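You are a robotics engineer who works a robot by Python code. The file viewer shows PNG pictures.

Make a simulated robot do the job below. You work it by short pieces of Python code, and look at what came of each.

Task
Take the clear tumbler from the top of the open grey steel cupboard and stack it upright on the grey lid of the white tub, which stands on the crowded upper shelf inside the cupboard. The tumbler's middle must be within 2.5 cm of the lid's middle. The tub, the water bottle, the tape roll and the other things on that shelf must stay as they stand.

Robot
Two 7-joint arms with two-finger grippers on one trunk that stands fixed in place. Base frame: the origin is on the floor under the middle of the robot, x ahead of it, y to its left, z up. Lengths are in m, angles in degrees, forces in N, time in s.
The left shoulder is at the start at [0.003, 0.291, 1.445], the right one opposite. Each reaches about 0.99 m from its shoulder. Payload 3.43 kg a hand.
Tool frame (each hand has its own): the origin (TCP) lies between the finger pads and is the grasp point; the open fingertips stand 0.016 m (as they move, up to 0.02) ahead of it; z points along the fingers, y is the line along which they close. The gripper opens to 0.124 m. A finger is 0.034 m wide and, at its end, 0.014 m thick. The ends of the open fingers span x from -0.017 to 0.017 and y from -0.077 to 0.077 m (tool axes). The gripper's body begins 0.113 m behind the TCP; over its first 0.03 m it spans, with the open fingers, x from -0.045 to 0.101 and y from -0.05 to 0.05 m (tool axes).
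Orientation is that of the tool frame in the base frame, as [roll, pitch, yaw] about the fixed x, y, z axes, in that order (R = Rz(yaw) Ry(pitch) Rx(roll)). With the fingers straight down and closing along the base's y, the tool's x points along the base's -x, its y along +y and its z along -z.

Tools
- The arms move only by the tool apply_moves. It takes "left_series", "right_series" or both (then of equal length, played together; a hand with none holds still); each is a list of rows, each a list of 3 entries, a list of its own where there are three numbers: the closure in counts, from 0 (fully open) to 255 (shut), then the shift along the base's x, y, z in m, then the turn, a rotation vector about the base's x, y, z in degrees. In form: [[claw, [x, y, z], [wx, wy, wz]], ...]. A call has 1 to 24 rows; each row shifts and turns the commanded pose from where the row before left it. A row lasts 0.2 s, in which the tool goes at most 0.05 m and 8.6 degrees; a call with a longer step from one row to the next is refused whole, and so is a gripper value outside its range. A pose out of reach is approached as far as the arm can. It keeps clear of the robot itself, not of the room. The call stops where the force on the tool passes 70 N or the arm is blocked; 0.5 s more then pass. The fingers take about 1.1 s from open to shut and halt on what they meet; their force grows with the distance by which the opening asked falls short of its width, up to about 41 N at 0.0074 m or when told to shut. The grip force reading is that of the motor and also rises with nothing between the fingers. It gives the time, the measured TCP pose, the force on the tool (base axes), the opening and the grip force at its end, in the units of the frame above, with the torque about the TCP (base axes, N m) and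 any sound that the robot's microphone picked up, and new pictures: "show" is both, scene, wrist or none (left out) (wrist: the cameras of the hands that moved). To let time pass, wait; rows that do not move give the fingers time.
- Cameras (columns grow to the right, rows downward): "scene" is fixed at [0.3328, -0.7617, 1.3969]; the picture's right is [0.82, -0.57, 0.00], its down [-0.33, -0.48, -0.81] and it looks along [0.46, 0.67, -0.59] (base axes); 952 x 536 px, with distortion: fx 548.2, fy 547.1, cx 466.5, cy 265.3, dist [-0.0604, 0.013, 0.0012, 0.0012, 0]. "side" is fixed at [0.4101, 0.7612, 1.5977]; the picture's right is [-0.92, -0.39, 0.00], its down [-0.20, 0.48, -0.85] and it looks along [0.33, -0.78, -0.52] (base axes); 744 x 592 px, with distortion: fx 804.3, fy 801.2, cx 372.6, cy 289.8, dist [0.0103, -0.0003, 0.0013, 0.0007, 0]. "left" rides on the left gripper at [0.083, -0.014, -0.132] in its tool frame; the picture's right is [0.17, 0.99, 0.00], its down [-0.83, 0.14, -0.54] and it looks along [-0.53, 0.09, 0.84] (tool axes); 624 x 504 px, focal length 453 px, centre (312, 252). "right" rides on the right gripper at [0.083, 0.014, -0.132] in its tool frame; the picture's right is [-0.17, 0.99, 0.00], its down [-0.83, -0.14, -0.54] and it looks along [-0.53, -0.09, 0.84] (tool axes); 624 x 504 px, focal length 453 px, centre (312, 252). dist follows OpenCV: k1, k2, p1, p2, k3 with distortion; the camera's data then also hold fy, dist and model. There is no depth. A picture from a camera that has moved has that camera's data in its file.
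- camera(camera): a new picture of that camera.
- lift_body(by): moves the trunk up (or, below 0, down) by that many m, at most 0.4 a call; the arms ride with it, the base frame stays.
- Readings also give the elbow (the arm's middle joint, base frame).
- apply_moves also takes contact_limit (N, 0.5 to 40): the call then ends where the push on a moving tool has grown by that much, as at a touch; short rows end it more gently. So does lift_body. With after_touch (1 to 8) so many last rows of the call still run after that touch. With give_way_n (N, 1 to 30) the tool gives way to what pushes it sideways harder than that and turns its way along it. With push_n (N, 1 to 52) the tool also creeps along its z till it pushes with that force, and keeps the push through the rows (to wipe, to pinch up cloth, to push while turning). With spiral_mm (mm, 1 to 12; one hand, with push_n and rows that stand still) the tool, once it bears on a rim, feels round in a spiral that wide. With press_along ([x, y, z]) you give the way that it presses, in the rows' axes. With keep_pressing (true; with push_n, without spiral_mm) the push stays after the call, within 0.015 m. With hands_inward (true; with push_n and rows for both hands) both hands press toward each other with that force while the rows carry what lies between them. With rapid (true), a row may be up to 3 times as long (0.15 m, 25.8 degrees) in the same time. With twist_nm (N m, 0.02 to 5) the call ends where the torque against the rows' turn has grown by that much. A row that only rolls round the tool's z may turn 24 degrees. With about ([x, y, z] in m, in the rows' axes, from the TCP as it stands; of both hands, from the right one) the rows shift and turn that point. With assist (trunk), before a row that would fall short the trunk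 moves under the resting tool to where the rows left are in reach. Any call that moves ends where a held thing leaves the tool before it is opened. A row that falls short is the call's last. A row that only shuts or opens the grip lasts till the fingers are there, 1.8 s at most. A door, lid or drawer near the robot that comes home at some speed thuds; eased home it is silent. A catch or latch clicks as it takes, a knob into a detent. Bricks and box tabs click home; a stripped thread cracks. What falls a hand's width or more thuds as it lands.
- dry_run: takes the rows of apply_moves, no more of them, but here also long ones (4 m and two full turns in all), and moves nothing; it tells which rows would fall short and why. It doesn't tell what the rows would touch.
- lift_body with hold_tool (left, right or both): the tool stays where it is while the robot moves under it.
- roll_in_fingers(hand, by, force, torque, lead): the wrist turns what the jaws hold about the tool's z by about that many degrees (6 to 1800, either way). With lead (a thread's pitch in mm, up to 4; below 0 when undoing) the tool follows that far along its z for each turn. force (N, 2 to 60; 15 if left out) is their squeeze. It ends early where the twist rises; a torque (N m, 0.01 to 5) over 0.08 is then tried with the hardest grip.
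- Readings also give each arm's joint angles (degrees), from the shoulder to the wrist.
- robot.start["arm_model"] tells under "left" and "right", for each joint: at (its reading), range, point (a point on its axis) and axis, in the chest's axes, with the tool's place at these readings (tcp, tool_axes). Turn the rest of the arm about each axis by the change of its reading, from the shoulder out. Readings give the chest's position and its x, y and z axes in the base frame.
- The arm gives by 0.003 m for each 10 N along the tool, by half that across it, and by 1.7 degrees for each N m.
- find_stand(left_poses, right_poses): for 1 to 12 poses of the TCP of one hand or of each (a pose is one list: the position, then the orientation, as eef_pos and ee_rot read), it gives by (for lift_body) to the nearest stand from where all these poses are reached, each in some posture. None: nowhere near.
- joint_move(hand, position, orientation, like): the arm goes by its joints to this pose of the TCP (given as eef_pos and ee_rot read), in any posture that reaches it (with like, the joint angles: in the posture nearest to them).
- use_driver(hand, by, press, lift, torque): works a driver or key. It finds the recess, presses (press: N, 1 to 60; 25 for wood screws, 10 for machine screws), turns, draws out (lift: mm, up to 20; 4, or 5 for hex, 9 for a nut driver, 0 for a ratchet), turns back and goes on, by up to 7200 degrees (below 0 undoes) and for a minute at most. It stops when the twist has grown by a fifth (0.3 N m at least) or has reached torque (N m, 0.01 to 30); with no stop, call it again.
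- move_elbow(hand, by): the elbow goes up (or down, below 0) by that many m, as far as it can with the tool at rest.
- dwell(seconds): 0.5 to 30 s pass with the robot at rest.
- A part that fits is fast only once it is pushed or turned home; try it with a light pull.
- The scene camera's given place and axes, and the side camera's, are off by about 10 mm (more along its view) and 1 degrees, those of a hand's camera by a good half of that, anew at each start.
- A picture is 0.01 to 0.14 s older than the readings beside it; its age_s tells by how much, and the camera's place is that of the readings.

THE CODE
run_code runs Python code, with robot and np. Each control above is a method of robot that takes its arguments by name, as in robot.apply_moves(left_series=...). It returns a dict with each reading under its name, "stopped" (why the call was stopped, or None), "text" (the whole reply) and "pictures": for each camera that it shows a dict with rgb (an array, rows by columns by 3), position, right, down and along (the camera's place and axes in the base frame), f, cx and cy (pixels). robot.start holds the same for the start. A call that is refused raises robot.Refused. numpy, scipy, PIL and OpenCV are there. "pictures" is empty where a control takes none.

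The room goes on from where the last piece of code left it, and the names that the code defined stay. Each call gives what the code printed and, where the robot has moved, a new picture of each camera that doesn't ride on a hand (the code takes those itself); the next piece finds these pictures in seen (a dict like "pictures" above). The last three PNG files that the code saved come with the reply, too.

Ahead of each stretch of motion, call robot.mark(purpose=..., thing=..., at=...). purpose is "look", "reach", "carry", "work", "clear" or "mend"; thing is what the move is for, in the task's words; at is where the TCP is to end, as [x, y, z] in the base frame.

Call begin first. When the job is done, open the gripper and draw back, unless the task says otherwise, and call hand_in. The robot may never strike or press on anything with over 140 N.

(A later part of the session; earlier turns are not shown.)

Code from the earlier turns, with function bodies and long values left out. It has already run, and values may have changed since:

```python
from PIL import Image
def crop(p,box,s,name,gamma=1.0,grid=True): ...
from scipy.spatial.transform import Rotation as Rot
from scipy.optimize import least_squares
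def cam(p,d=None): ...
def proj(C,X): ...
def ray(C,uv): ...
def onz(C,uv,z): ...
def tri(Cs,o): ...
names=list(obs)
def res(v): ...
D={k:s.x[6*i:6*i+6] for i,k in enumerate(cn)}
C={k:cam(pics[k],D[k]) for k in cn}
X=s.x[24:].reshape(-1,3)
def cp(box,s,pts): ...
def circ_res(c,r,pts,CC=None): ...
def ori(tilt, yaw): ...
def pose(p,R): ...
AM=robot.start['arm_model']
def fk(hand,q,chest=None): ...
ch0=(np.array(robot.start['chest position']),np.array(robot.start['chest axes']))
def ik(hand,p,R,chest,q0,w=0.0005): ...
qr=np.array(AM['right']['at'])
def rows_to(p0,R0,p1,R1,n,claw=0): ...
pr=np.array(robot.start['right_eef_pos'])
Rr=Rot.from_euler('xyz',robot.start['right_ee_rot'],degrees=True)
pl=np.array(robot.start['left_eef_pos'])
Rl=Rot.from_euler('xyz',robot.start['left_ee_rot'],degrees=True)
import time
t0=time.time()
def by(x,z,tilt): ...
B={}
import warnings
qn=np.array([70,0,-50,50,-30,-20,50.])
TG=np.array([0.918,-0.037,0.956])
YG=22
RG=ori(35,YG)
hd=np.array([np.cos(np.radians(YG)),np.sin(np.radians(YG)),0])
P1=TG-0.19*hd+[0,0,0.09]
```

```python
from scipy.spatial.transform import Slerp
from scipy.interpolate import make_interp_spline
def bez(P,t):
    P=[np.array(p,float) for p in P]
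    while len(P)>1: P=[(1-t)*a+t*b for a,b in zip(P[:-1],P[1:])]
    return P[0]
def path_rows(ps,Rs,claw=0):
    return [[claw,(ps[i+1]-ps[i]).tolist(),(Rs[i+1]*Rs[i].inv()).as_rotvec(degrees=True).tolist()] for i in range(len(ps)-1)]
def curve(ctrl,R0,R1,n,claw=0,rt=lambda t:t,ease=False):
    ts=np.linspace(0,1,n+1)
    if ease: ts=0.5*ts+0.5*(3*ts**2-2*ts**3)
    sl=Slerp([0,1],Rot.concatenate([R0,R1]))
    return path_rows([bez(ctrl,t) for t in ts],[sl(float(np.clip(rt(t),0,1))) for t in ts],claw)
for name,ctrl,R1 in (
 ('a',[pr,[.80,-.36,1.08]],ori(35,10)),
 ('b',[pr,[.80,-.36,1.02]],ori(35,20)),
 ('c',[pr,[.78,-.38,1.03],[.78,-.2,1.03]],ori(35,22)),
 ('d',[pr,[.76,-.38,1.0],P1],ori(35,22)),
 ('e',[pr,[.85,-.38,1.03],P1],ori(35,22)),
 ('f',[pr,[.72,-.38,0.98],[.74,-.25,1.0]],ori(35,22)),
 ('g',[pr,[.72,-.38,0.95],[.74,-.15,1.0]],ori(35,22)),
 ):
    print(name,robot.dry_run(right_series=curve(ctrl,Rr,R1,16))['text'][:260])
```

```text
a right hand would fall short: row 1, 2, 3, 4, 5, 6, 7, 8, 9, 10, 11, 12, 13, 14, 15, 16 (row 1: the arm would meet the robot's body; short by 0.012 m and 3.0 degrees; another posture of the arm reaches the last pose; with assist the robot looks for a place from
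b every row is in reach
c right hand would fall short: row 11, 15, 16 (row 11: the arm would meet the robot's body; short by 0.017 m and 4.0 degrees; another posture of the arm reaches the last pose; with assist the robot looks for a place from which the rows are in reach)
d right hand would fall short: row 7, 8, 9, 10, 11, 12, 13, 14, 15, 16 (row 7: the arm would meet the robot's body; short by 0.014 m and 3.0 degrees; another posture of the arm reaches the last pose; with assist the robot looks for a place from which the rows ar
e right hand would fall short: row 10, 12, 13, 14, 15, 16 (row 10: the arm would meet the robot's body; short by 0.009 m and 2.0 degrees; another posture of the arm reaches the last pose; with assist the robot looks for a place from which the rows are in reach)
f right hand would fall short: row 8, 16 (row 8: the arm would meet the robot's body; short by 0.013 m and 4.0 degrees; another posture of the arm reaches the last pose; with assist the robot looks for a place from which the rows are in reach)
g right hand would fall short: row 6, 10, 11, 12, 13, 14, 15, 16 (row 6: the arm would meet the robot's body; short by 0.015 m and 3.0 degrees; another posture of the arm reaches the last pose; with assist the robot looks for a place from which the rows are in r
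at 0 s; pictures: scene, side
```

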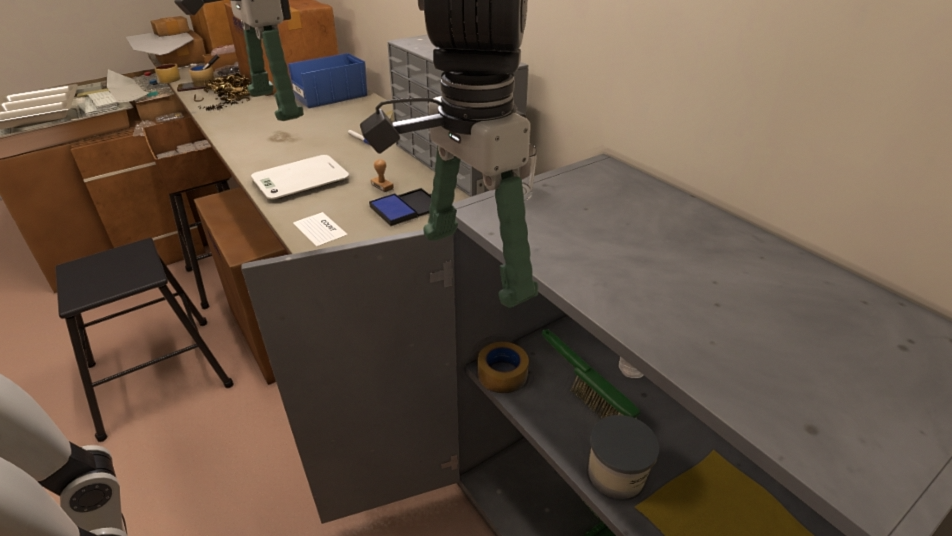

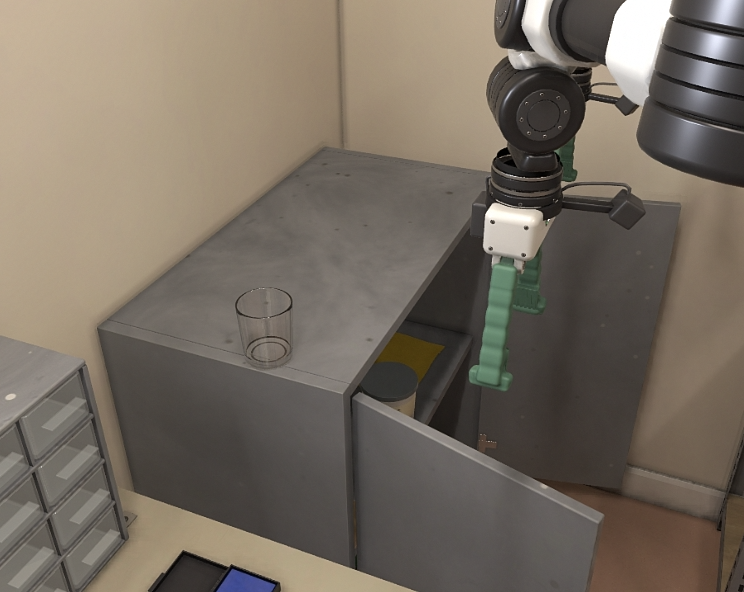

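```python
def sweep(qa,qb,ch=ch0):
    T=np.array([fk('right',qa+(qb-qa)*t,ch)[0][-1] for t in np.linspace(0,1,21)])
    a,b=T[0],T[-1];u=(b-a)/np.linalg.norm(b-a);s=np.clip((T-a)@u,0,np.linalg.norm(b-a))
    return np.linalg.norm(T-a-s[:,None]*u,axis=1).max(),np.linalg.norm(np.diff(T,axis=0),axis=1).sum(),T[:,2].min()
def ik3(p,R,ch,j3,seed):
    lo,hi=np.array(AM['right']['range']).T
    def f(q):
        P,Rt=fk('right',q,ch)
        return np.r_[(P[-1]-p)*100,Rot.from_matrix(Rt@R.as_matrix().T).as_rotvec()*30,0.1*(q[2]-j3)]
    s=least_squares(f,np.clip(seed,lo+1,hi-1),bounds=(lo,hi));return s.x,np.linalg.norm(s.fun)
for p in ([.742,-.108,1.046],[.80,-.15,1.04],[.80,-.25,1.04],[.80,-.36,1.02],[.84,-.3,1.06],[.84,-.36,1.1]):
    for j3 in (0,-20,-40):
        q,e=ik3(np.array(p),RG,ch0,j3,np.array([45,0,j3,60,-10,-35,-j3]))
        print(p,j3,q.round(0),round(e,2),np.round(sweep(qr,q),2))
qb,e=ik3(np.array([.8,-.36,1.02]),ori(35,20),ch0,80,np.array([70,-16,80,55,60,0,-90.]));print(qb.round(0),e)
for p in ([.742,-.108,1.046],[.80,-.15,1.04]):
    for j3 in (-20,-40):
        q,e=ik3(np.array(p),RG,ch0,j3,np.array([45,0,j3,60,-10,-35,-j3]));print(p,j3,np.round(sweep(qb,q),2))
```

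```text
[0.742, -0.108, 1.046] 0 [ 35. -10.  -0.  76. -14. -52.  -7.] 0.0 [0.29 0.91 1.05]
[0.742, -0.108, 1.046] -20 [ 39.   5. -20.  76. -20. -46.  23.] 0.0 [0.41 1.21 1.05]
[0.742, -0.108, 1.046] -40 [ 46.  16. -40.  76. -22. -41.  46.] 0.0 [0.52 1.49 1.05]
[0.8, -0.15, 1.04] 0 [ 44.  -4.  -0.  60. -20. -44.  -0.] 0.0 [0.34 0.95 1.04]
[0.8, -0.15, 1.04] -20 [ 48.   7. -20.  60. -24. -37.  24.] 0.0 [0.44 1.2  1.04]
[0.8, -0.15, 1.04] -40 [ 54.  15. -40.  60. -24. -30.  45.] 0.0 [0.53 1.44 1.04]
[0.8, -0.25, 1.04] 0 [ 46.   8.   0.  59. -33. -39.  11.] 0.0 [0.41 1.04 1.04]
[0.8, -0.25, 1.04] -20 [ 49.  17. -20.  59. -33. -30.  31.] 0.0 [0.5  1.28 1.04]
[0.8, -0.25, 1.04] -40 [ 54.  25. -40.  60. -30. -22.  48.] 0.0 [0.58 1.51 1.04]
[0.8, -0.36, 1.02] 0 [ 49.  18.   0.  47. -41. -28.  13.] 0.0 [0.44 1.07 1.02]
[0.8, -0.36, 1.02] -20 [ 52.  25. -20.  48. -38. -18.  29.] 0.0 [0.53 1.29 1.02]
[0.8, -0.36, 1.02] -40 [ 56.  31. -40.  49. -33.  -9.  45.] 0.0 [0.6  1.5  1.02]
[0.84, -0.3, 1.06] 0 [ 56.  11.   0.  43. -36. -33.   9.] 0.0 [0.42 1.03 1.06]
[0.84, -0.3, 1.06] -20 [ 59.  18. -20.  42. -36. -23.  27.] 0.0 [0.5  1.24 1.06]
[0.84, -0.3, 1.06] -40 [ 63.  23. -40.  43. -34. -14.  44.] 0.0 [0.58 1.46 1.06]
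[0.84, -0.36, 1.1] 0 [ 60.  17.   0.  41. -43. -33.  14.] 0.0 [0.42 1.07 1.08]
[0.84, -0.36, 1.1] -20 [ 62.  24. -20.  41. -43. -21.  30.] 0.0 [0.5  1.28 1.08]
[0.84, -0.36, 1.1] -40 [ 67.  29. -40.  43. -40. -11.  46.] 0.0 [0.58 1.5  1.08]
[  69.  -14.   80.   54.   15.  -57. -102.] 4.2802035265385534e-11
[0.742, -0.108, 1.046] -20 [0.14 0.54 1.02]
[0.742, -0.108, 1.046] -40 [0.25 0.74 1.02]
[0.8, -0.15, 1.04] -20 [0.17 0.51 1.02]
[0.8, -0.15, 1.04] -40 [0.25 0.68 1.02]
at 0 s; pictures: none, as the robot has not moved
```

```python
for name,ctrl,R1 in (
 ('a',[pr,[.74,-.38,1.03],[.80,-.30,1.02]],ori(35,22)),
 ('b',[pr,[.76,-.37,1.03],[.82,-.28,1.02]],ori(35,22)),
 ('c',[pr,[.76,-.37,1.02],[.82,-.25,1.01]],ori(35,25)),
 ('d',[pr,[.76,-.37,1.02],[.80,-.22,1.01]],ori(35,25)),
 ('e',[pr,[.82,-.30,1.01]],ori(35,22)),
 ('f',[pr,[.72,-.37,1.02],[.78,-.28,1.0]],ori(35,22)),
 ('g',[pr,[.72,-.37,1.02],[.79,-.25,1.0]],ori(35,25)),
 ):
    print(name,robot.dry_run(right_series=curve(ctrl,Rr,R1,10))['text'][:160])
```

```text
a every row is in reach
b every row is in reach
c every row is in reach
d every row is in reach
e right hand would fall short: row 1, 2, 3, 4, 5, 6, 7, 8, 9, 10 (row 1: the arm would meet the robot's body; short by 0.024 m and 6.0 degrees; another posture of
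f every row is in reach
g every row is in reach
at 0 s; pictures: scene, side
```

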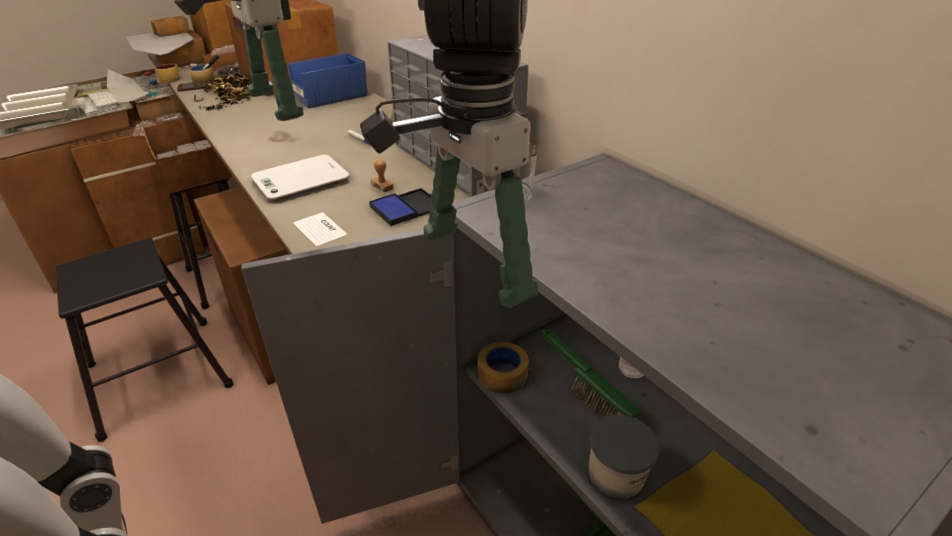

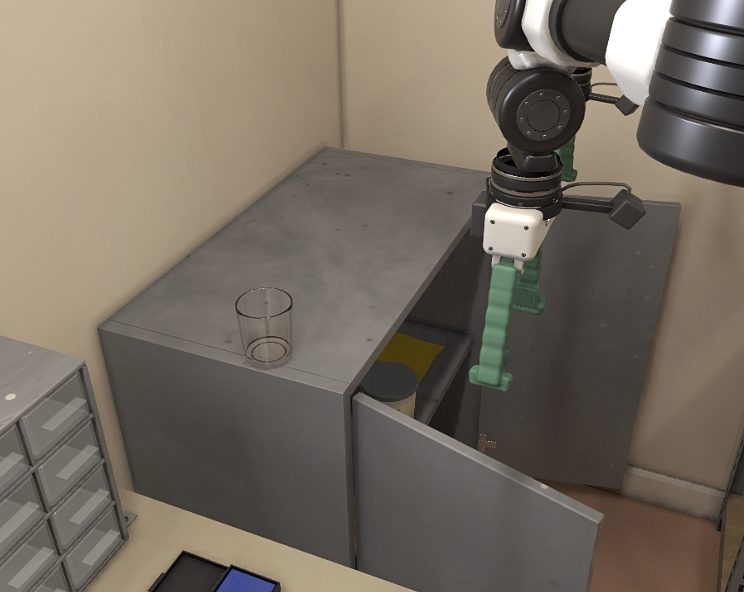

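```python
def state(r,h='right'):
    return np.array(r[h+'_eef_pos']),Rot.from_euler('xyz',r[h+'_ee_rot'],degrees=True)
rows=None
for n in (12,11,10):
    rr=curve([pr,[.76,-.37,1.02],[.80,-.22,1.01]],Rr,ori(35,25),n)
    t=robot.dry_run(right_series=rr)['text'];print(n,t[:100])
    if t.startswith('every'): rows=rr;break
robot.mark(purpose='reach',thing='clear tumbler',at=[0.918,-0.037,0.956])
r=robot.apply_moves(right_series=rows,show='wrist');print(r['text'])
w1=r['pictures']['right'];Image.fromarray(w1['rgb']).resize((1248,1008),Image.LANCZOS).save('a.png')
```

```text
12 every row is in reach
time_s: 2.9
left_eef_pos: [0.5469, 0.0969, 1.1295]
left_ee_rot: [-180.0, 0.0, -179.9]
left_contact_force: [-0.5, -0.7, 0.8]
left_torque: [0.03, -0.02, 0.0]
left_grip_width: 0.124
left_finger_force: 0.0
left_joint angles: [102.3, 9.5, -99.3, 73.8, -83.6, 7.8, 154.2]
left_elbow: [0.3862, 0.324, 1.481]
right_eef_pos: [0.8014, -0.2191, 1.0087]
right_ee_rot: [-179.8, 55.1, -155.0]
right_contact_force: [-0.2, 0.1, 0.2]
right_torque: [0.04, 0.0, -0.02]
right_grip_width: 0.1243
right_finger_force: 0.0
right_joint angles: [88.2, -17.0, 126.9, 52.2, 30.9, -35.0, -154.1]
right_elbow: [0.3723, -0.2046, 1.372]
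right joints allow a turn about the tool's z of: [340.0, 0.0]
trunk travel left (down, up): [-0.591, 0.0]
chest position: [-0.017, -0.0005, 1.4483]
chest axes: [[0.9935, 0.0, -0.1137], [0.0, 1.0, 0.0001], [0.1137, -0.0001, 0.9935]]
at 3 s; pictures: scene, side, a.png
```

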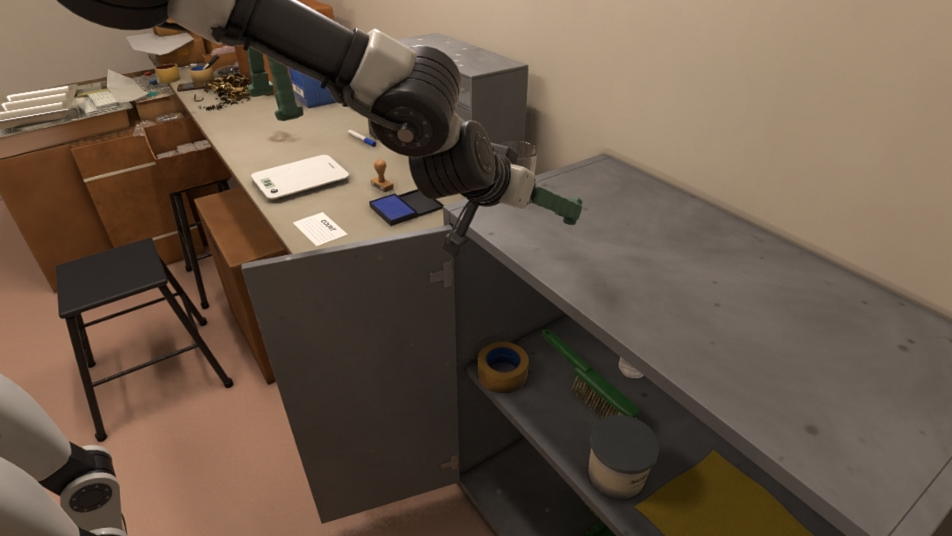

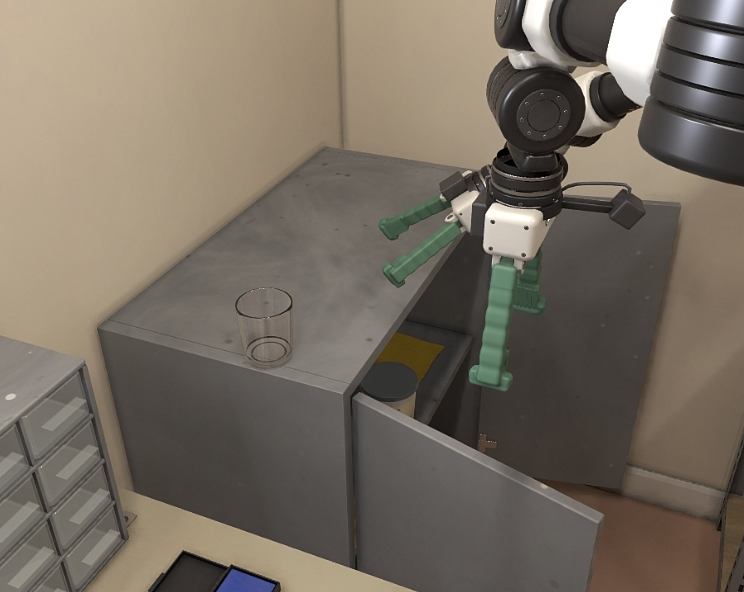

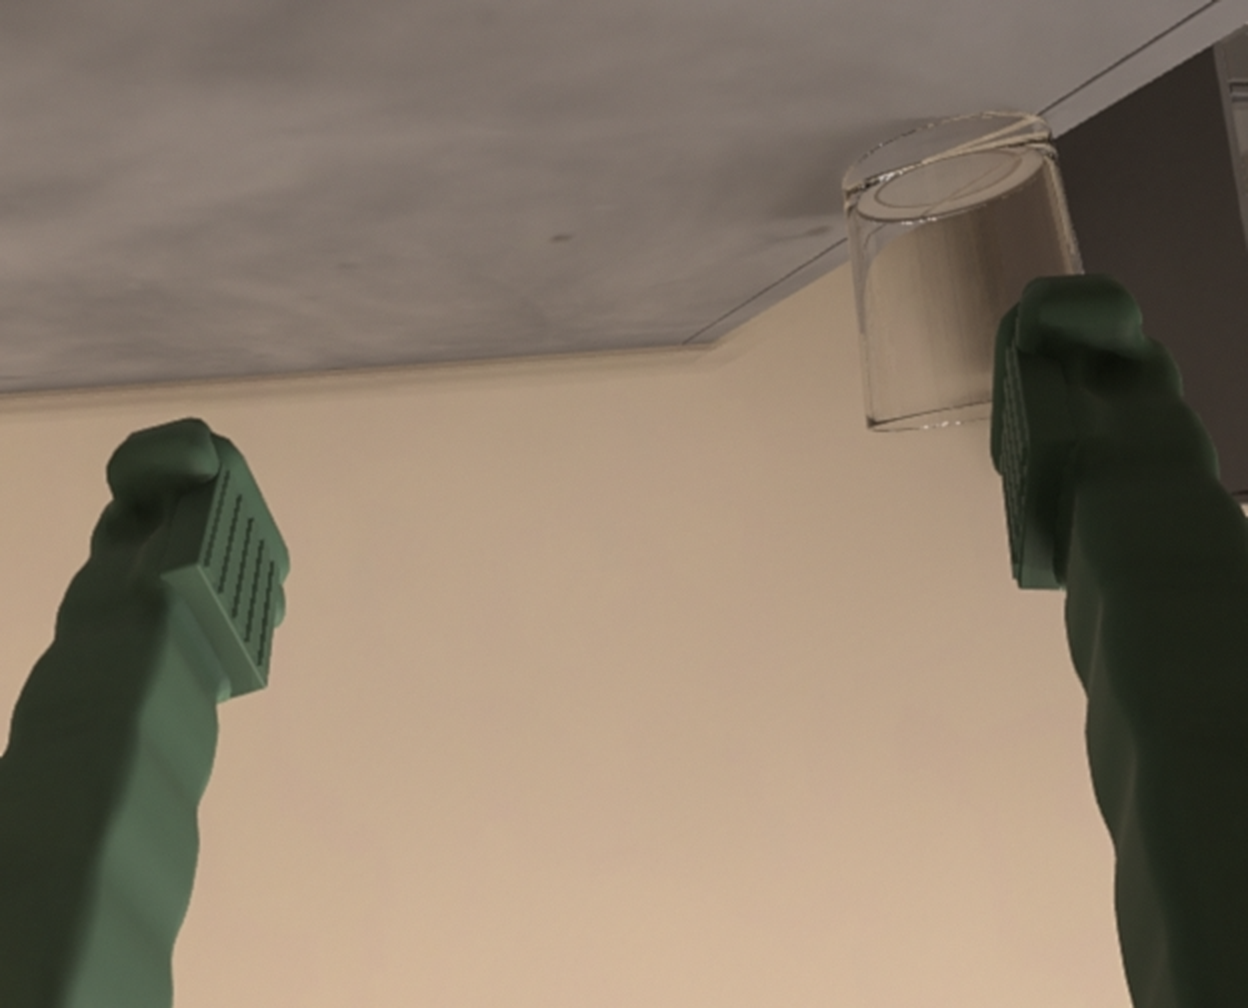

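```python
qc=np.array(r['right_joint angles']);pc,Rc=state(r)
def chest(r): return (np.array(r['chest position']),np.array(r['chest axes']))
chc=chest(r)
q=qc.copy()
for j3 in range(125,-50,-15):
    q,e=ik3(pc,Rc,chc,j3,q);print(j3,q.round(0),round(e,2),fk('right',q,chc)[0][3].round(3))
for p in ([.80,-.22,1.01],[.79,-.10,1.02],[.80,-.12,1.05],[.82,-.15,1.04]):
    for j3 in (0,-20,-40):
        q,e=ik3(np.array(p),ori(35,25),chc,j3,np.array([45,0,j3,60,-10,-35,-j3]));print(p,j3,q.round(0),round(e,2),np.round(sweep(qc,q,chc),2))
crop(w1,(400,40,560,230),6,'a.png',0.8)
```

```text
125 [  87.  -18.  125.   52.   30.  -36. -152.] 0.0 [ 0.37  -0.2    1.369]
110 [  82.  -22.  110.   53.   28.  -42. -137.] 0.0 [ 0.357 -0.177  1.343]
95 [  77.  -23.   97.   52.   24.  -46. -124.] 0.46 [ 0.346 -0.17   1.317]
80 [  68.  -23.   80.   51.   15.  -50. -102.] 0.89 [ 0.329 -0.17   1.278]
65 [ 60. -23.  63.  55.   3. -53. -81.] 0.23 [ 0.304 -0.168  1.238]
50 [ 53. -19.  50.  56.  -8. -53. -61.] 0.0 [ 0.288 -0.187  1.207]
35 [ 48. -13.  35.  55. -18. -49. -38.] 0.0 [ 0.276 -0.224  1.181]
20 [ 46.  -5.  20.  53. -26. -44. -18.] 0.0 [ 0.271 -0.268  1.169]
5 [ 46.   2.   5.  52. -30. -37.  -0.] 0.0 [ 0.271 -0.311  1.169]
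-10 [ 47.   9. -10.  52. -31. -30.  15.] 0.0 [ 0.276 -0.348  1.179]
-25 [ 50.  15. -25.  52. -30. -24.  29.] 0.0 [ 0.282 -0.38   1.195]
-40 [ 54.  20. -40.  53. -28. -19.  42.] 0.0 [ 0.291 -0.404  1.215]
[0.8, -0.22, 1.01] 0 [ 46.   5.   0.  53. -31. -35.   6.] 0.0 [0.35 0.78 1.01]
[0.8, -0.22, 1.01] -20 [ 49.  14. -20.  53. -31. -26.  25.] 0.0 [0.43 1.01 1.01]
[0.8, -0.22, 1.01] -40 [ 54.  20. -40.  53. -28. -19.  43.] 0.0 [0.51 1.23 1.01]
[0.79, -0.1, 1.02] 0 [ 44.  -8.  -0.  57. -17. -41.  -6.] 0.0 [0.25 0.69 1.  ]
[0.79, -0.1, 1.02] -20 [ 47.   2. -20.  57. -21. -35.  19.] 0.0 [0.35 0.92 1.01]
[0.79, -0.1, 1.02] -40 [ 52.  10. -40.  57. -22. -29.  40.] 0.0 [0.44 1.16 1.01]
[0.8, -0.12, 1.05] 0 [ 46.  -6.  -0.  59. -21. -44.  -1.] 0.0 [0.28 0.72 1.01]
[0.8, -0.12, 1.05] -20 [ 49.   5. -20.  58. -26. -37.  23.] 0.0 [0.38 0.96 1.01]
[0.8, -0.12, 1.05] -40 [ 55.  13. -40.  58. -26. -30.  44.] 0.0 [0.48 1.2  1.01]
[0.82, -0.15, 1.04] 0 [ 50.  -2.  -0.  51. -24. -39.   0.] 0.0 [0.29 0.71 1.01]
[0.82, -0.15, 1.04] -20 [ 53.   7. -20.  50. -27. -31.  22.] 0.0 [0.38 0.94 1.01]
[0.82, -0.15, 1.04] -40 [ 58.  13. -40.  50. -27. -24.  42.] 0.0 [0.47 1.16 1.01]
at 3 s; pictures: a.png
```

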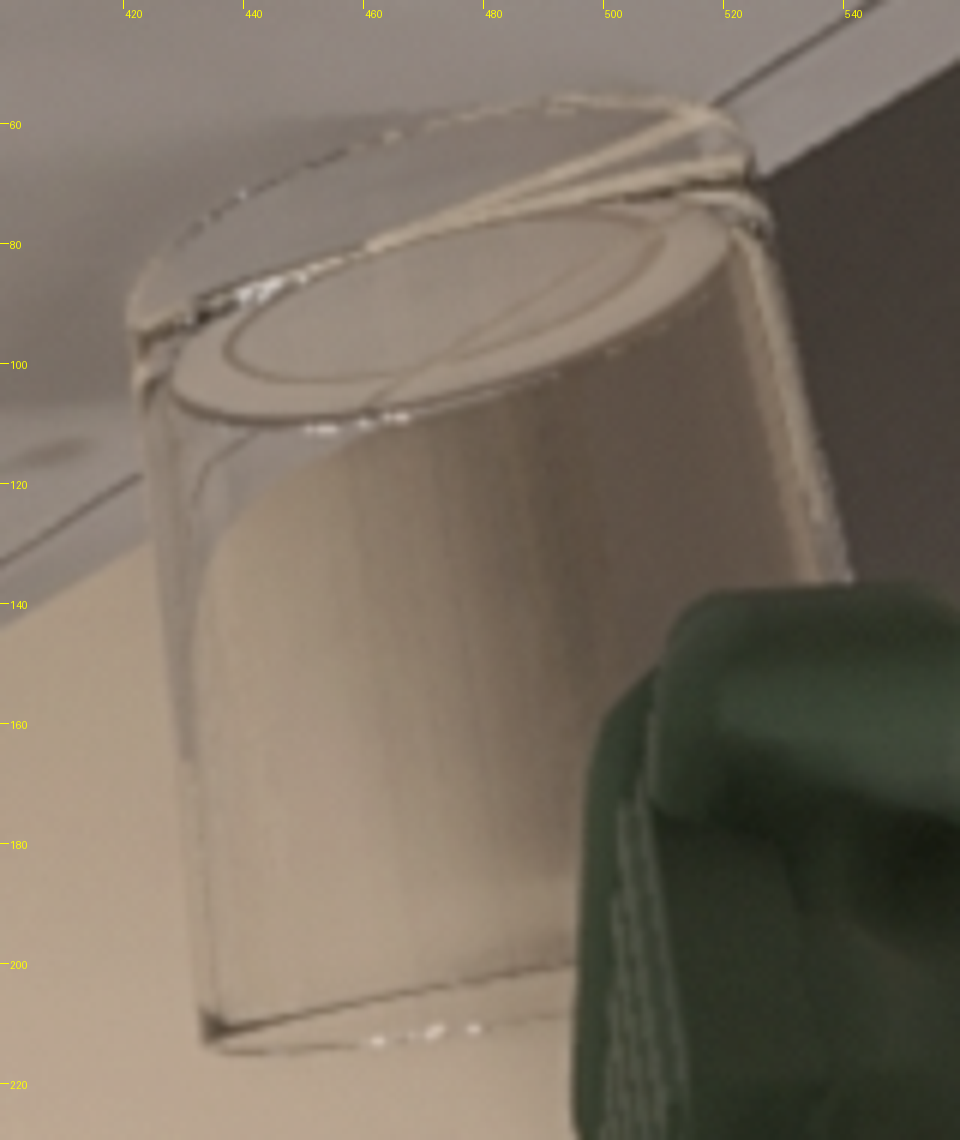

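```python
for p,yw in (([.80,-.20,1.005],45),([.81,-.19,1.005],45),([.80,-.19,1.005],50),([.81,-.18,1.005],48),([.805,-.2,1.005],50)):
    p=np.array(p);R=ori(35,yw);q=qc.copy();L=[]
    for j3 in range(130,-21,-15):
        q,e=ik3(p,R,chc,j3,q);L.append(np.r_[q,e,fk('right',q,chc)[0][3][2]])
    L=np.array(L);print(p,yw,'min',L.min(0).round(2),'max',L.max(0).round(2))
    print('   ',robot.dry_run(right_series=curve([pc,p],Rc,R,5))['text'][:200])
Cw1=cam(w1,D['right'])
th=np.linspace(0,2*np.pi,200)
def circle(c,r): return np.c_[c[0]+r*np.cos(th),c[1]+r*np.sin(th),np.full_like(th,c[2])]
def overlay(p,Cc,curves,name,box=None,s=2,gamma=0.8):
    from PIL import ImageDraw
    a=(255*(p['rgb']/255.0)**gamma).astype(np.uint8);box=box or (0,0,a.shape[1],a.shape[0])
    im=Image.fromarray(a).crop(box).resize(((box[2]-box[0])*s,(box[3]-box[1])*s),Image.BICUBIC);d=ImageDraw.Draw(im)
    for X in curves:
        for u,v in (proj(Cc,X)+0.5-box[:2])*s: d.ellipse([u-1,v-1,u+1,v+1],fill=(255,0,0))
    im.save(name)
overlay(w1,Cw1,[circle([.918,-.037,.9023],.033)[::3],circle([.918,-.037,.9944],.039)[::3],np.array([X[names.index(n)] for n in ('sB','sC','BL')])],'a.png',(250,30,570,240),4)
```

```text
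[ 0.8   -0.2    1.005] 45 min [  59.82  -12.68  -20.05    6.84  -48.14  -62.3  -163.8     0.      1.24] max [ 78.78   9.9  129.71  36.31  45.98  -5.78   1.28   0.34   1.32]
    every row is in reach
[ 0.81  -0.19   1.005] 45 min [  67.77    0.49  -20.06    2.    -46.45  -44.78 -162.06    0.      1.29] max [ 77.79   8.74 128.73   9.54  44.16  -6.28   1.47   0.96   1.31]
    every row is in reach
[ 0.8   -0.19   1.005] 50 min [ 6.7960e+01  1.6300e+00 -2.0240e+01  2.0000e+00 -5.0740e+01 -4.9390e+01
 -1.6539e+02  6.0000e-02  1.2800e+00] max [ 77.84   9.79 127.43   9.56  48.14  -5.91  -0.98   1.6    1.31]
    every row is in reach
[ 0.81  -0.18   1.005] 48 min [ 6.7990e+01 -1.0700e+00 -2.0090e+01  2.0000e+00 -4.7820e+01 -4.6460e+01
 -1.6289e+02  7.0000e-02  1.2800e+00] max [ 7.7910e+01  8.3800e+00  1.2743e+02  9.4900e+00  4.5280e+01 -6.4600e+00
  1.0000e-01  1.6600e+00  1.3100e+00]
    every row is in reach
[ 0.805 -0.2    1.005] 50 min [  68.15    0.93  -20.35    2.    -50.77  -49.97 -164.72    0.      1.29] max [ 77.88  10.42 126.42   9.6   47.88  -5.71  -0.98   2.06   1.31]
    every row is in reach
at 3 s; pictures: scene, side, a.png
```

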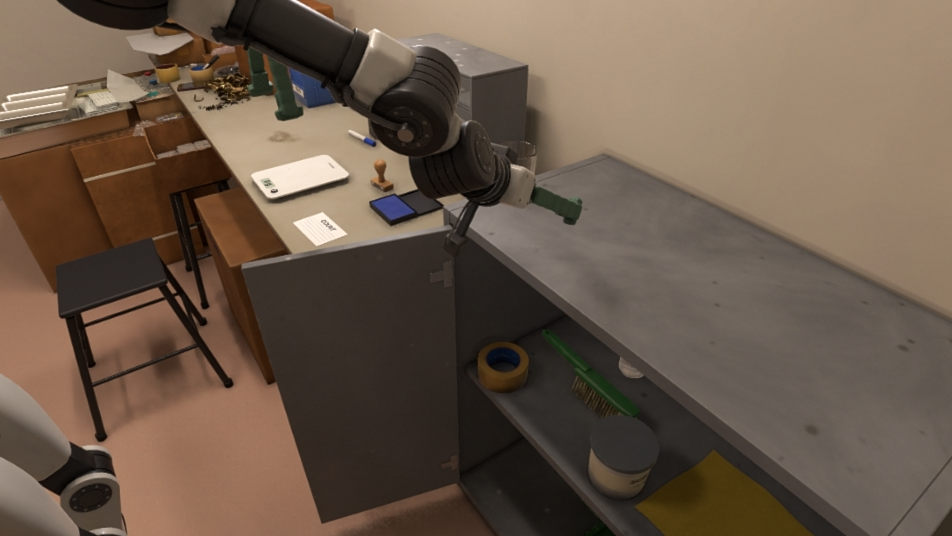

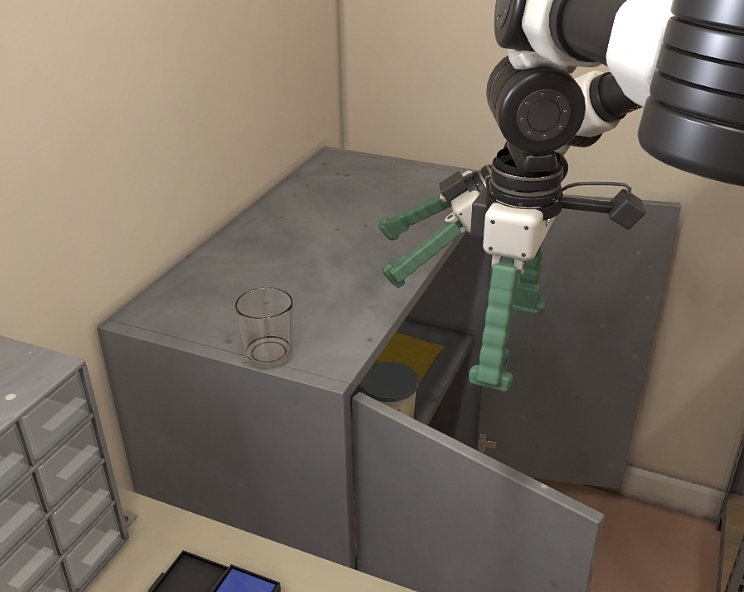

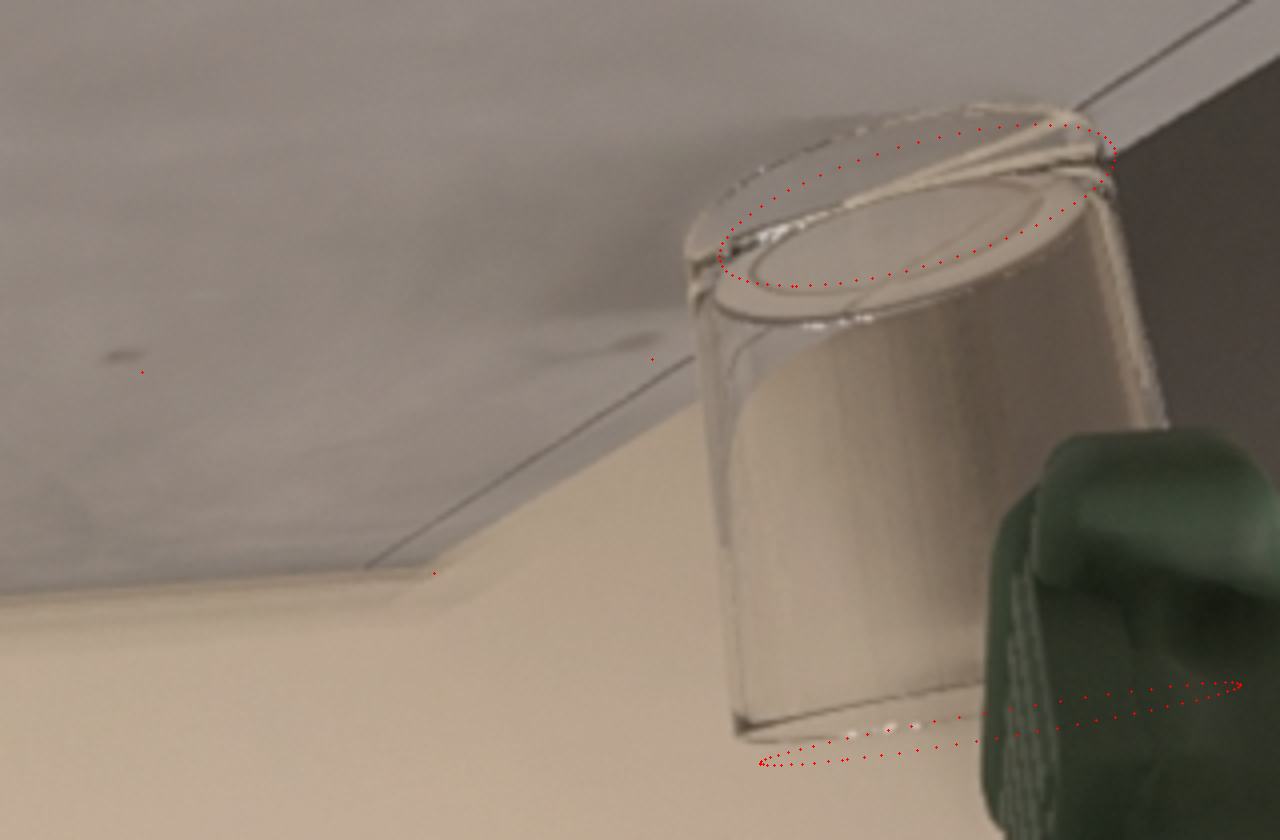

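```python
np.set_printoptions(suppress=True,linewidth=160)
for p,yw in (([.795,-.21,1.005],45),([.79,-.205,1.005],48),([.785,-.205,1.005],50),([.79,-.21,1.005],50),([.80,-.21,1.01],45)):
    p=np.array(p);R=ori(35,yw);q=qc.copy();L=[]
    for j3 in range(130,-21,-15):
        q,e=ik3(p,R,chc,j3,q);L.append(np.r_[q,e,fk('right',q,chc)[0][3][2]])
    L=np.array(L);print(p,yw,'min',L.min(0).round(2),'max',L.max(0).round(2));print('   lowest',L[L[:,-1].argmin()].round(2))
    print('   ',robot.dry_run(right_series=curve([pc,p],Rc,R,5))['text'][:200])
    ql=L[L[:,-1].argmin(),:7];chl=(chc[0]+[0.105,0,-0.3],chc[1])
    q2,e,ea=ik('right',p,R,chl,ql,w=0.003);print('   after lift',q2.round(0),fk('right',q2,chl)[0][3].round(2))
    q3,e,ea=ik('right',TG,ori(35,40),chl,q2,w=0.003);print('   grasp',q3.round(0),round(e,1),fk('right',q3,chl)[0][3].round(2))
```

```text
[ 0.795 -0.21   1.005] 45 min [  58.77  -12.97  -20.02    8.04  -49.28  -64.3  -167.      0.      1.23] max [ 79.76  10.88 130.    38.77  47.92  -5.41   1.11   0.11   1.32]
   lowest [ 58.77  -1.    40.    29.19 -36.39 -51.51 -43.09   0.     1.23]
    every row is in reach
   after lift [  85.  -23.   83.   74.  -79. -115.  -14.] [ 0.47 -0.17  1.07]
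   grasp [ 65. -18.  19.  58. -30. -69. -13.] 0.0 [ 0.44 -0.18  0.98]
[ 0.79  -0.205  1.005] 48 min [  68.1     4.06  -20.11    2.    -51.44  -49.4  -166.61    0.      1.29] max [ 77.59  11.07 129.41   9.66  49.19  -5.35  -0.33   1.63   1.31]
   lowest [ 69.43   6.12  49.71   2.   -21.68 -46.7  -66.71   1.37   1.29]
    every row is in reach
   after lift [  84.  -23.   81.   73.  -72. -115.  -21.] [ 0.47 -0.17  1.07]
   grasp [ 65. -19.  20.  59. -27. -70. -17.] 0.0 [ 0.44 -0.18  0.98]
[ 0.785 -0.205  1.005] 50 min [  68.21    4.37  -20.19    2.    -53.21  -51.16 -168.12    0.01    1.29] max [ 77.59  11.5  129.02   9.68  50.9   -5.22  -1.34   1.55   1.31]
   lowest [ 69.32   6.53  49.74   2.   -23.   -48.35 -67.07   1.26   1.29]
    every row is in reach
   after lift [  83.  -23.   79.   74.  -64. -115.  -28.] [ 0.47 -0.17  1.07]
   grasp [ 65. -21.  22.  59. -23. -71. -22.] 0.0 [ 0.43 -0.17  0.98]
[ 0.79  -0.21   1.005] 50 min [  67.99    3.86  -20.3     2.    -52.94  -51.36 -167.44    0.04    1.29] max [ 77.65  11.73 128.25   9.69  50.43  -5.15  -1.28   1.14   1.31]
   lowest [ 67.99   8.43  26.28   4.99 -42.25 -36.87 -38.86   0.35   1.29]
    every row is in reach
   after lift [  83.  -23.   78.   75.  -62. -115.  -29.] [ 0.47 -0.17  1.07]
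   grasp [ 65. -21.  22.  59. -22. -71. -22.] 0.0 [ 0.43 -0.17  0.98]
[ 0.8  -0.21  1.01] 45 min [  68.43    3.92  -20.05    2.    -49.15  -47.04 -164.21    0.01    1.3 ] max [ 78.04  10.78 129.75   9.6   47.03  -5.75   1.4    1.66   1.31]
   lowest [ 70.07   5.79  50.04   2.   -19.26 -44.81 -66.48   1.46   1.3 ]
    every row is in reach
   after lift [  85.  -23.   82.   73.  -79. -115.  -13.] [ 0.47 -0.17  1.08]
   grasp [ 65. -18.  19.  58. -30. -69. -13.] 0.0 [ 0.44 -0.18  0.98]
at 3 s; pictures: scene, side
```

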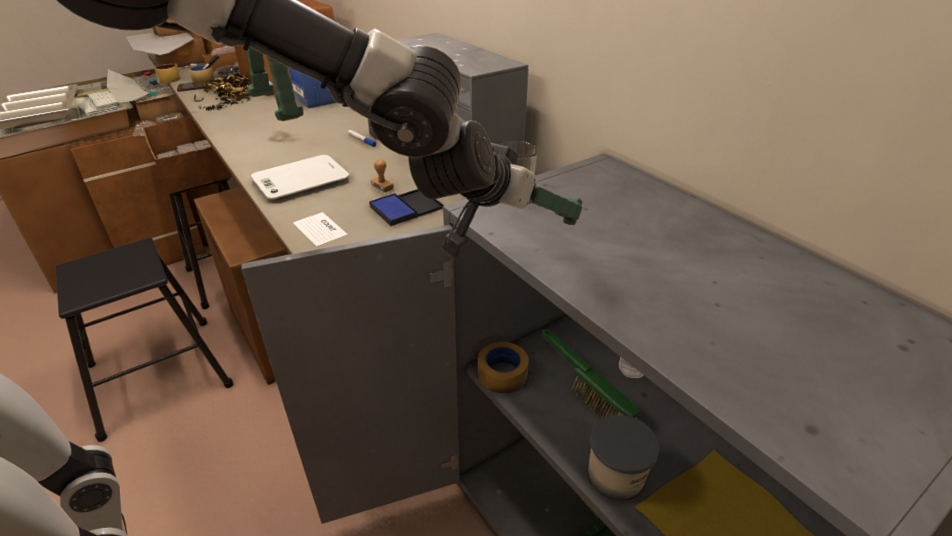

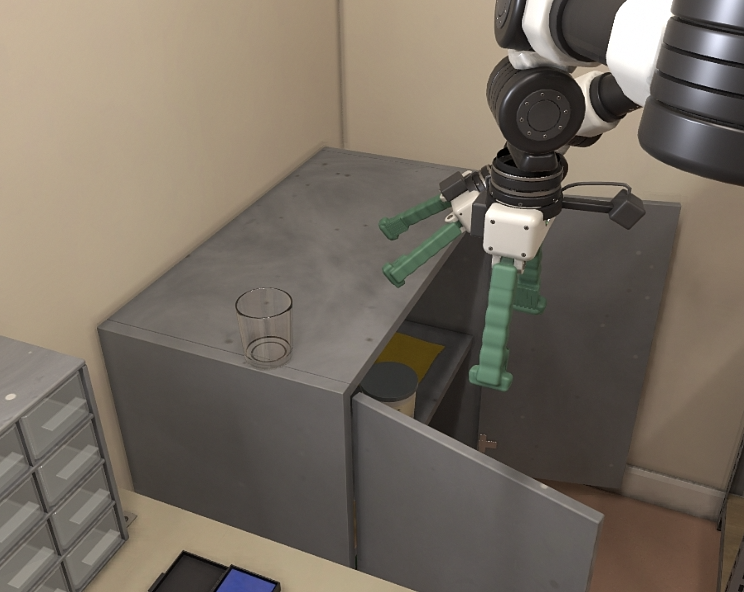

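```python
from scipy.optimize import minimize
lo,hi=np.array(AM['right']['range']).T
def best_from(qa,j3max,wpose=1.0):
    def cost(q):
        P,Rt=fk('right',q,chc);dev,L,zmin=sweep(qa,q,chc);p=P[-1]
        ang=np.linalg.norm(Rot.from_matrix(Rt@ori(35,30).as_matrix().T).as_rotvec())
        c=L+np.linalg.norm(p-[.80,-.105,1.0])*wpose+0.15*ang
        c+=50*max(0,1.01-p[2])+50*max(0,0.99-zmin)+20*max(0,0.16-np.hypot(p[0]-.918,p[1]+.037))+5*max(0,dev-0.16)
        return c
    q0,_=ik3(np.array([.80,-.16,1.02]),ori(35,35),chc,j3max,np.array([55,5,j3max,40,-20,-35,20.]))
    b=list(zip(lo+8,hi-8));b[2]=(-90,j3max);b[1]=(-12,60)
    s=minimize(cost,q0,method='Powell',bounds=b,options=dict(maxfev=2500,xtol=0.1,ftol=1e-3)) if False else minimize(cost,q0,method='SLSQP',bounds=b,options=dict(maxiter=60,eps=0.05,ftol=1e-7))
    return s.x
def best_from(qa,j3max):
    def f(q):
        T=np.array([fk('right',qa+(q-qa)*t,chc)[0][-1] for t in np.linspace(0,1,9)])
        P,Rt=fk('right',q,chc)
        lin=T[0]+(T[-1]-T[0])*np.linspace(0,1,9)[:,None]
        return np.r_[(T-lin).ravel(),2*(P[-1]-[.79,-.13,1.03]),0.25*Rot.from_matrix(Rt@ori(35,30).as_matrix().T).as_rotvec()]
    l=lo+8;h=hi-8;h[2]=j3max;l[1]=-12
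    return least_squares(f,np.array([55,5,j3max-1,40,-20,-35,20.]),bounds=(l,h),x_scale=10).x
qs,_=ik3(np.array([.795,-.21,1.005]),ori(35,45),chc,130,qc)
for nm,qa in (('now',qc),('straight',qs)):
  for j3 in (10,-10,-30):
    q=best_from(qa,j3);P,Rt=fk('right',q,chc)
    print(nm,j3,q.round(0),P[-1].round(3),Rt[:,2].round(2),Rt[:,1].round(2),np.round(sweep(qa,q,chc),3))
```

```text
now 10 [ 67. -12.  10.  33.  30. -67. -54.] [ 0.787 -0.2    1.04 ] [ 0.38  0.08 -0.92] [-0.43  0.9  -0.1 ] [0.13  0.292 1.01 ]
now -10 [ 64. -12. -10.  35.  36. -66. -40.] [ 0.784 -0.201  1.04 ] [ 0.44 -0.16 -0.88] [-0.26  0.92 -0.3 ] [0.145 0.326 1.01 ]
now -30 [ 61. -12. -30.  31.  41. -55. -19.] [ 0.793 -0.201  1.031] [ 0.59 -0.39 -0.71] [-0.01  0.87 -0.48] [0.156 0.352 1.01 ]
straight 10 [ 77. -12.  10.  10.  16. -56. -37.] [ 0.8   -0.141  1.033] [ 0.38  0.12 -0.92] [-0.45  0.89 -0.07] [0.032 0.148 0.995]
straight -10 [ 76. -12. -10.  10.   7. -57. -14.] [ 0.803 -0.147  1.032] [ 0.41 -0.05 -0.91] [-0.35  0.92 -0.2 ] [0.053 0.193 0.993]
straight -30 [ 75. -12. -30.  10.  -1. -56.  10.] [ 0.807 -0.155  1.028] [ 0.47 -0.2  -0.86] [-0.22  0.92 -0.34] [0.074 0.24  0.991]
at 3 s; pictures: none, as the robot has not moved
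```

```python
off=np.array([-0.105,0,0.3])
def seq(p0,R0,wps):
    rows=[];p=p0;R=R0
    for p1,R1,n in wps:
        p1=np.array(p1,float);rows+=curve([p,p1],R,R1,n);p=p1;R=R1
    return rows
tail=lambda y:[(TG+off,ori(35,y),4),(np.array([.70,-.33,1.0])+off,ori(35,5),4),(np.array([.69,-.41,.69])+off,ori(35,0),4),(np.array([.884,-.418,.645])+off,ori(35,0),3)]
print(robot.dry_run(right_series=seq(pc,Rc,[(pc+off,Rc,5)]+tail(30)))['text'])
for p,yw in (([.795,-.21,1.005],45),([.81,-.19,1.005],45),([.83,-.17,1.005],35)):
    p=np.array(p)
    print(p,yw,robot.dry_run(right_series=seq(pc,Rc,[(p,ori(35,yw),3),(p+off,ori(35,yw),5)]+tail(40)))['text'])
```

```text
right hand would fall short: row 1, 2, 3, 4, 5, 6, 7, 8, 9, 10, 11, 12, 13, 14, 15, 16, 17, 18 (row 1: the arm would meet the robot's body; short by 0.02 m and 0.0 degrees; another posture of the arm reaches the last pose; with assist the robot looks for a place from which the rows are in reach)
[ 0.795 -0.21   1.005] 45 right hand would fall short: row 6, 7, 8, 9, 10, 11, 12, 13, 14, 15, 16, 17, 18, 19, 20, 21, 22, 23 (row 6: the arm would meet the robot's body; short by 0.061 m and 0.0 degrees; another posture of the arm reaches the last pose; with assist the robot looks for a place from which the rows are in reach)
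[ 0.81  -0.19   1.005] 45 right hand would fall short: row 6, 7, 8, 9, 10, 11, 12, 13, 14, 15, 16, 17, 18, 19, 20, 21, 22, 23 (row 6: the arm would meet the robot's body; short by 0.053 m and 0.0 degrees; another posture of the arm reaches the last pose; with assist the robot looks for a place from which the rows are in reach)
[ 0.83  -0.17   1.005] 35 right hand would fall short: row 5, 6, 7, 8, 9, 10, 11, 12, 13, 14, 15, 16, 17, 18, 19, 20, 21, 22 (row 5: the arm would meet the robot's body; short by 0.052 m and 0.0 degrees; another posture of the arm reaches the last pose; with assist the robot looks for a place from which the rows are in reach)
at 3 s; pictures: scene, side
```

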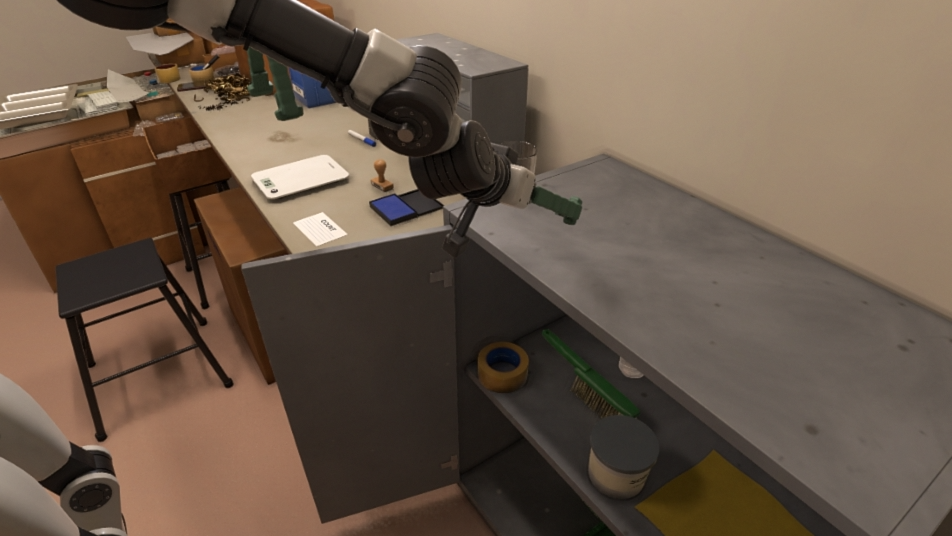

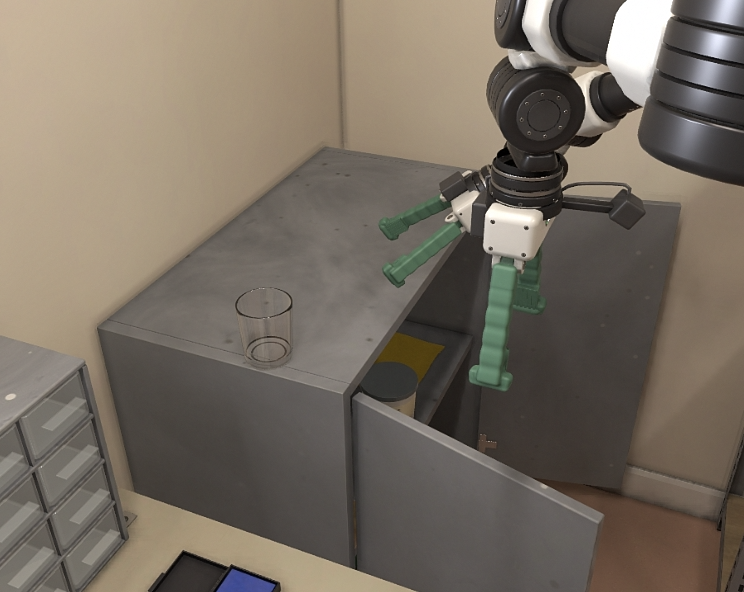

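```python
def best2(qa,j3max,wo,tgt=[.81,-.12,1.03],wp=2,j4min=15):
    def f(q):
        T=np.array([fk('right',qa+(q-qa)*t,chc)[0][-1] for t in np.linspace(0,1,9)])
        P,Rt=fk('right',q,chc)
        lin=T[0]+(T[-1]-T[0])*np.linspace(0,1,9)[:,None]
        return np.r_[(T-lin).ravel(),wp*(P[-1]-tgt),wo*Rot.from_matrix(Rt@ori(35,28).as_matrix().T).as_rotvec()]
    l=lo+8;h=hi-8;h[2]=j3max;l[1]=-12;l[3]=j4min
    return least_squares(f,np.array([55,5,j3max-1,40,-20,-35,20.]),bounds=(l,h),x_scale=10).x
for j3 in (5,-15):
  for wo in (0.4,0.6,1.0,3):
    q=best2(qc,j3,wo);P,Rt=fk('right',q,chc);z=Rt[:,2]
    print(j3,wo,q.round(0),P[-1].round(3),'tilt',np.degrees(-np.arcsin(z[2])).round(0),'yaw',np.degrees(np.arctan2(z[1],z[0])).round(0),Rt[:,1].round(2),np.round(sweep(qc,q,chc),3))
for p,yw in (([.83,-.17,1.005],30),([.84,-.15,1.01],28),([.82,-.16,1.0],35)):
    qs,e=ik3(np.array(p),ori(35,yw),chc,125,qc);print(p,qs.round(0),round(e,2))
    for j3 in (0,-20):
        q,e=ik3(np.array(p),ori(35,yw),chc,j3,np.array([55,5,j3,40,-20,-35,20.]));print('   ',q.round(0),round(e,2),np.round(sweep(qs,q,chc),3))
```

```text
5 0.4 [ 66. -12.   5.  26.  16. -46. -32.] [ 0.84  -0.171  1.027] tilt 52.0 yaw 3.0 [-0.29  0.94 -0.19] [0.156 0.362 1.01 ]
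5 0.6 [ 66. -12.   5.  21.   9. -35. -26.] [ 0.857 -0.139  1.02 ] tilt 45.0 yaw 8.0 [-0.29  0.94 -0.16] [0.17  0.413 1.01 ]
5 1.0 [ 66. -12.   5.  18.  -0. -28. -21.] [ 0.858 -0.095  1.018] tilt 39.0 yaw 17.0 [-0.36  0.93 -0.09] [0.185 0.48  1.01 ]
5 3 [ 65. -12.   5.  17.  -9. -24. -17.] [ 0.848 -0.047  1.02 ] tilt 36.0 yaw 26.0 [-0.45  0.89 -0.01] [0.202 0.553 1.01 ]
-15 0.4 [ 64. -12. -15.  24.  22. -40. -14.] [ 0.842 -0.171  1.021] tilt 45.0 yaw -12.0 [-0.12  0.94 -0.32] [0.17 0.4  1.01]
-15 0.6 [ 65. -12. -15.  15.  12. -24.  -5.] [ 0.859 -0.134  1.005] tilt 37.0 yaw -1.0 [-0.16  0.96 -0.24] [0.189 0.47  1.005]
-15 1.0 [ 65. -12. -15.  15.   1. -21.  -1.] [ 0.853 -0.077  1.004] tilt 36.0 yaw 11.0 [-0.29  0.95 -0.14] [0.211 0.563 1.004]
-15 3 [ 65. -11. -15.  15. -11. -18.   3.] [ 0.836 -0.025  1.005] tilt 35.0 yaw 26.0 [-0.44  0.9  -0.02] [0.242 0.675 1.005]
[0.83, -0.17, 1.005] [  83.  -13.  125.   32.   30.  -26. -150.] 0.0
    [ 56.   2.   0.  33. -29. -28.  -3.] 0.0 [0.257 0.581 1.002]
    [ 59.   7. -20.  32. -31. -19.  16.] 0.0 [0.319 0.743 1.004]
[0.84, -0.15, 1.01] [  83.  -14.  125.   30.   27.  -22. -146.] 0.0
    [ 58.  -1.  -0.  31. -25. -28.  -5.] 0.0 [0.229 0.515 1.008]
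    [ 60.   4. -20.  29. -27. -20.  15.] 0.0 [0.288 0.665 1.01 ]
[0.82, -0.16, 1.0] [  82.  -10.  125.   29.   34.  -27. -154.] 0.0
    [ 58.   2.   0.  29. -34. -26.  -5.] 0.0 [0.26  0.593 0.994]
    [ 60.   7. -20.  28. -35. -16.  13.] 0.0 [0.318 0.748 0.996]
at 3 s; pictures: none, as the robot has not moved
```

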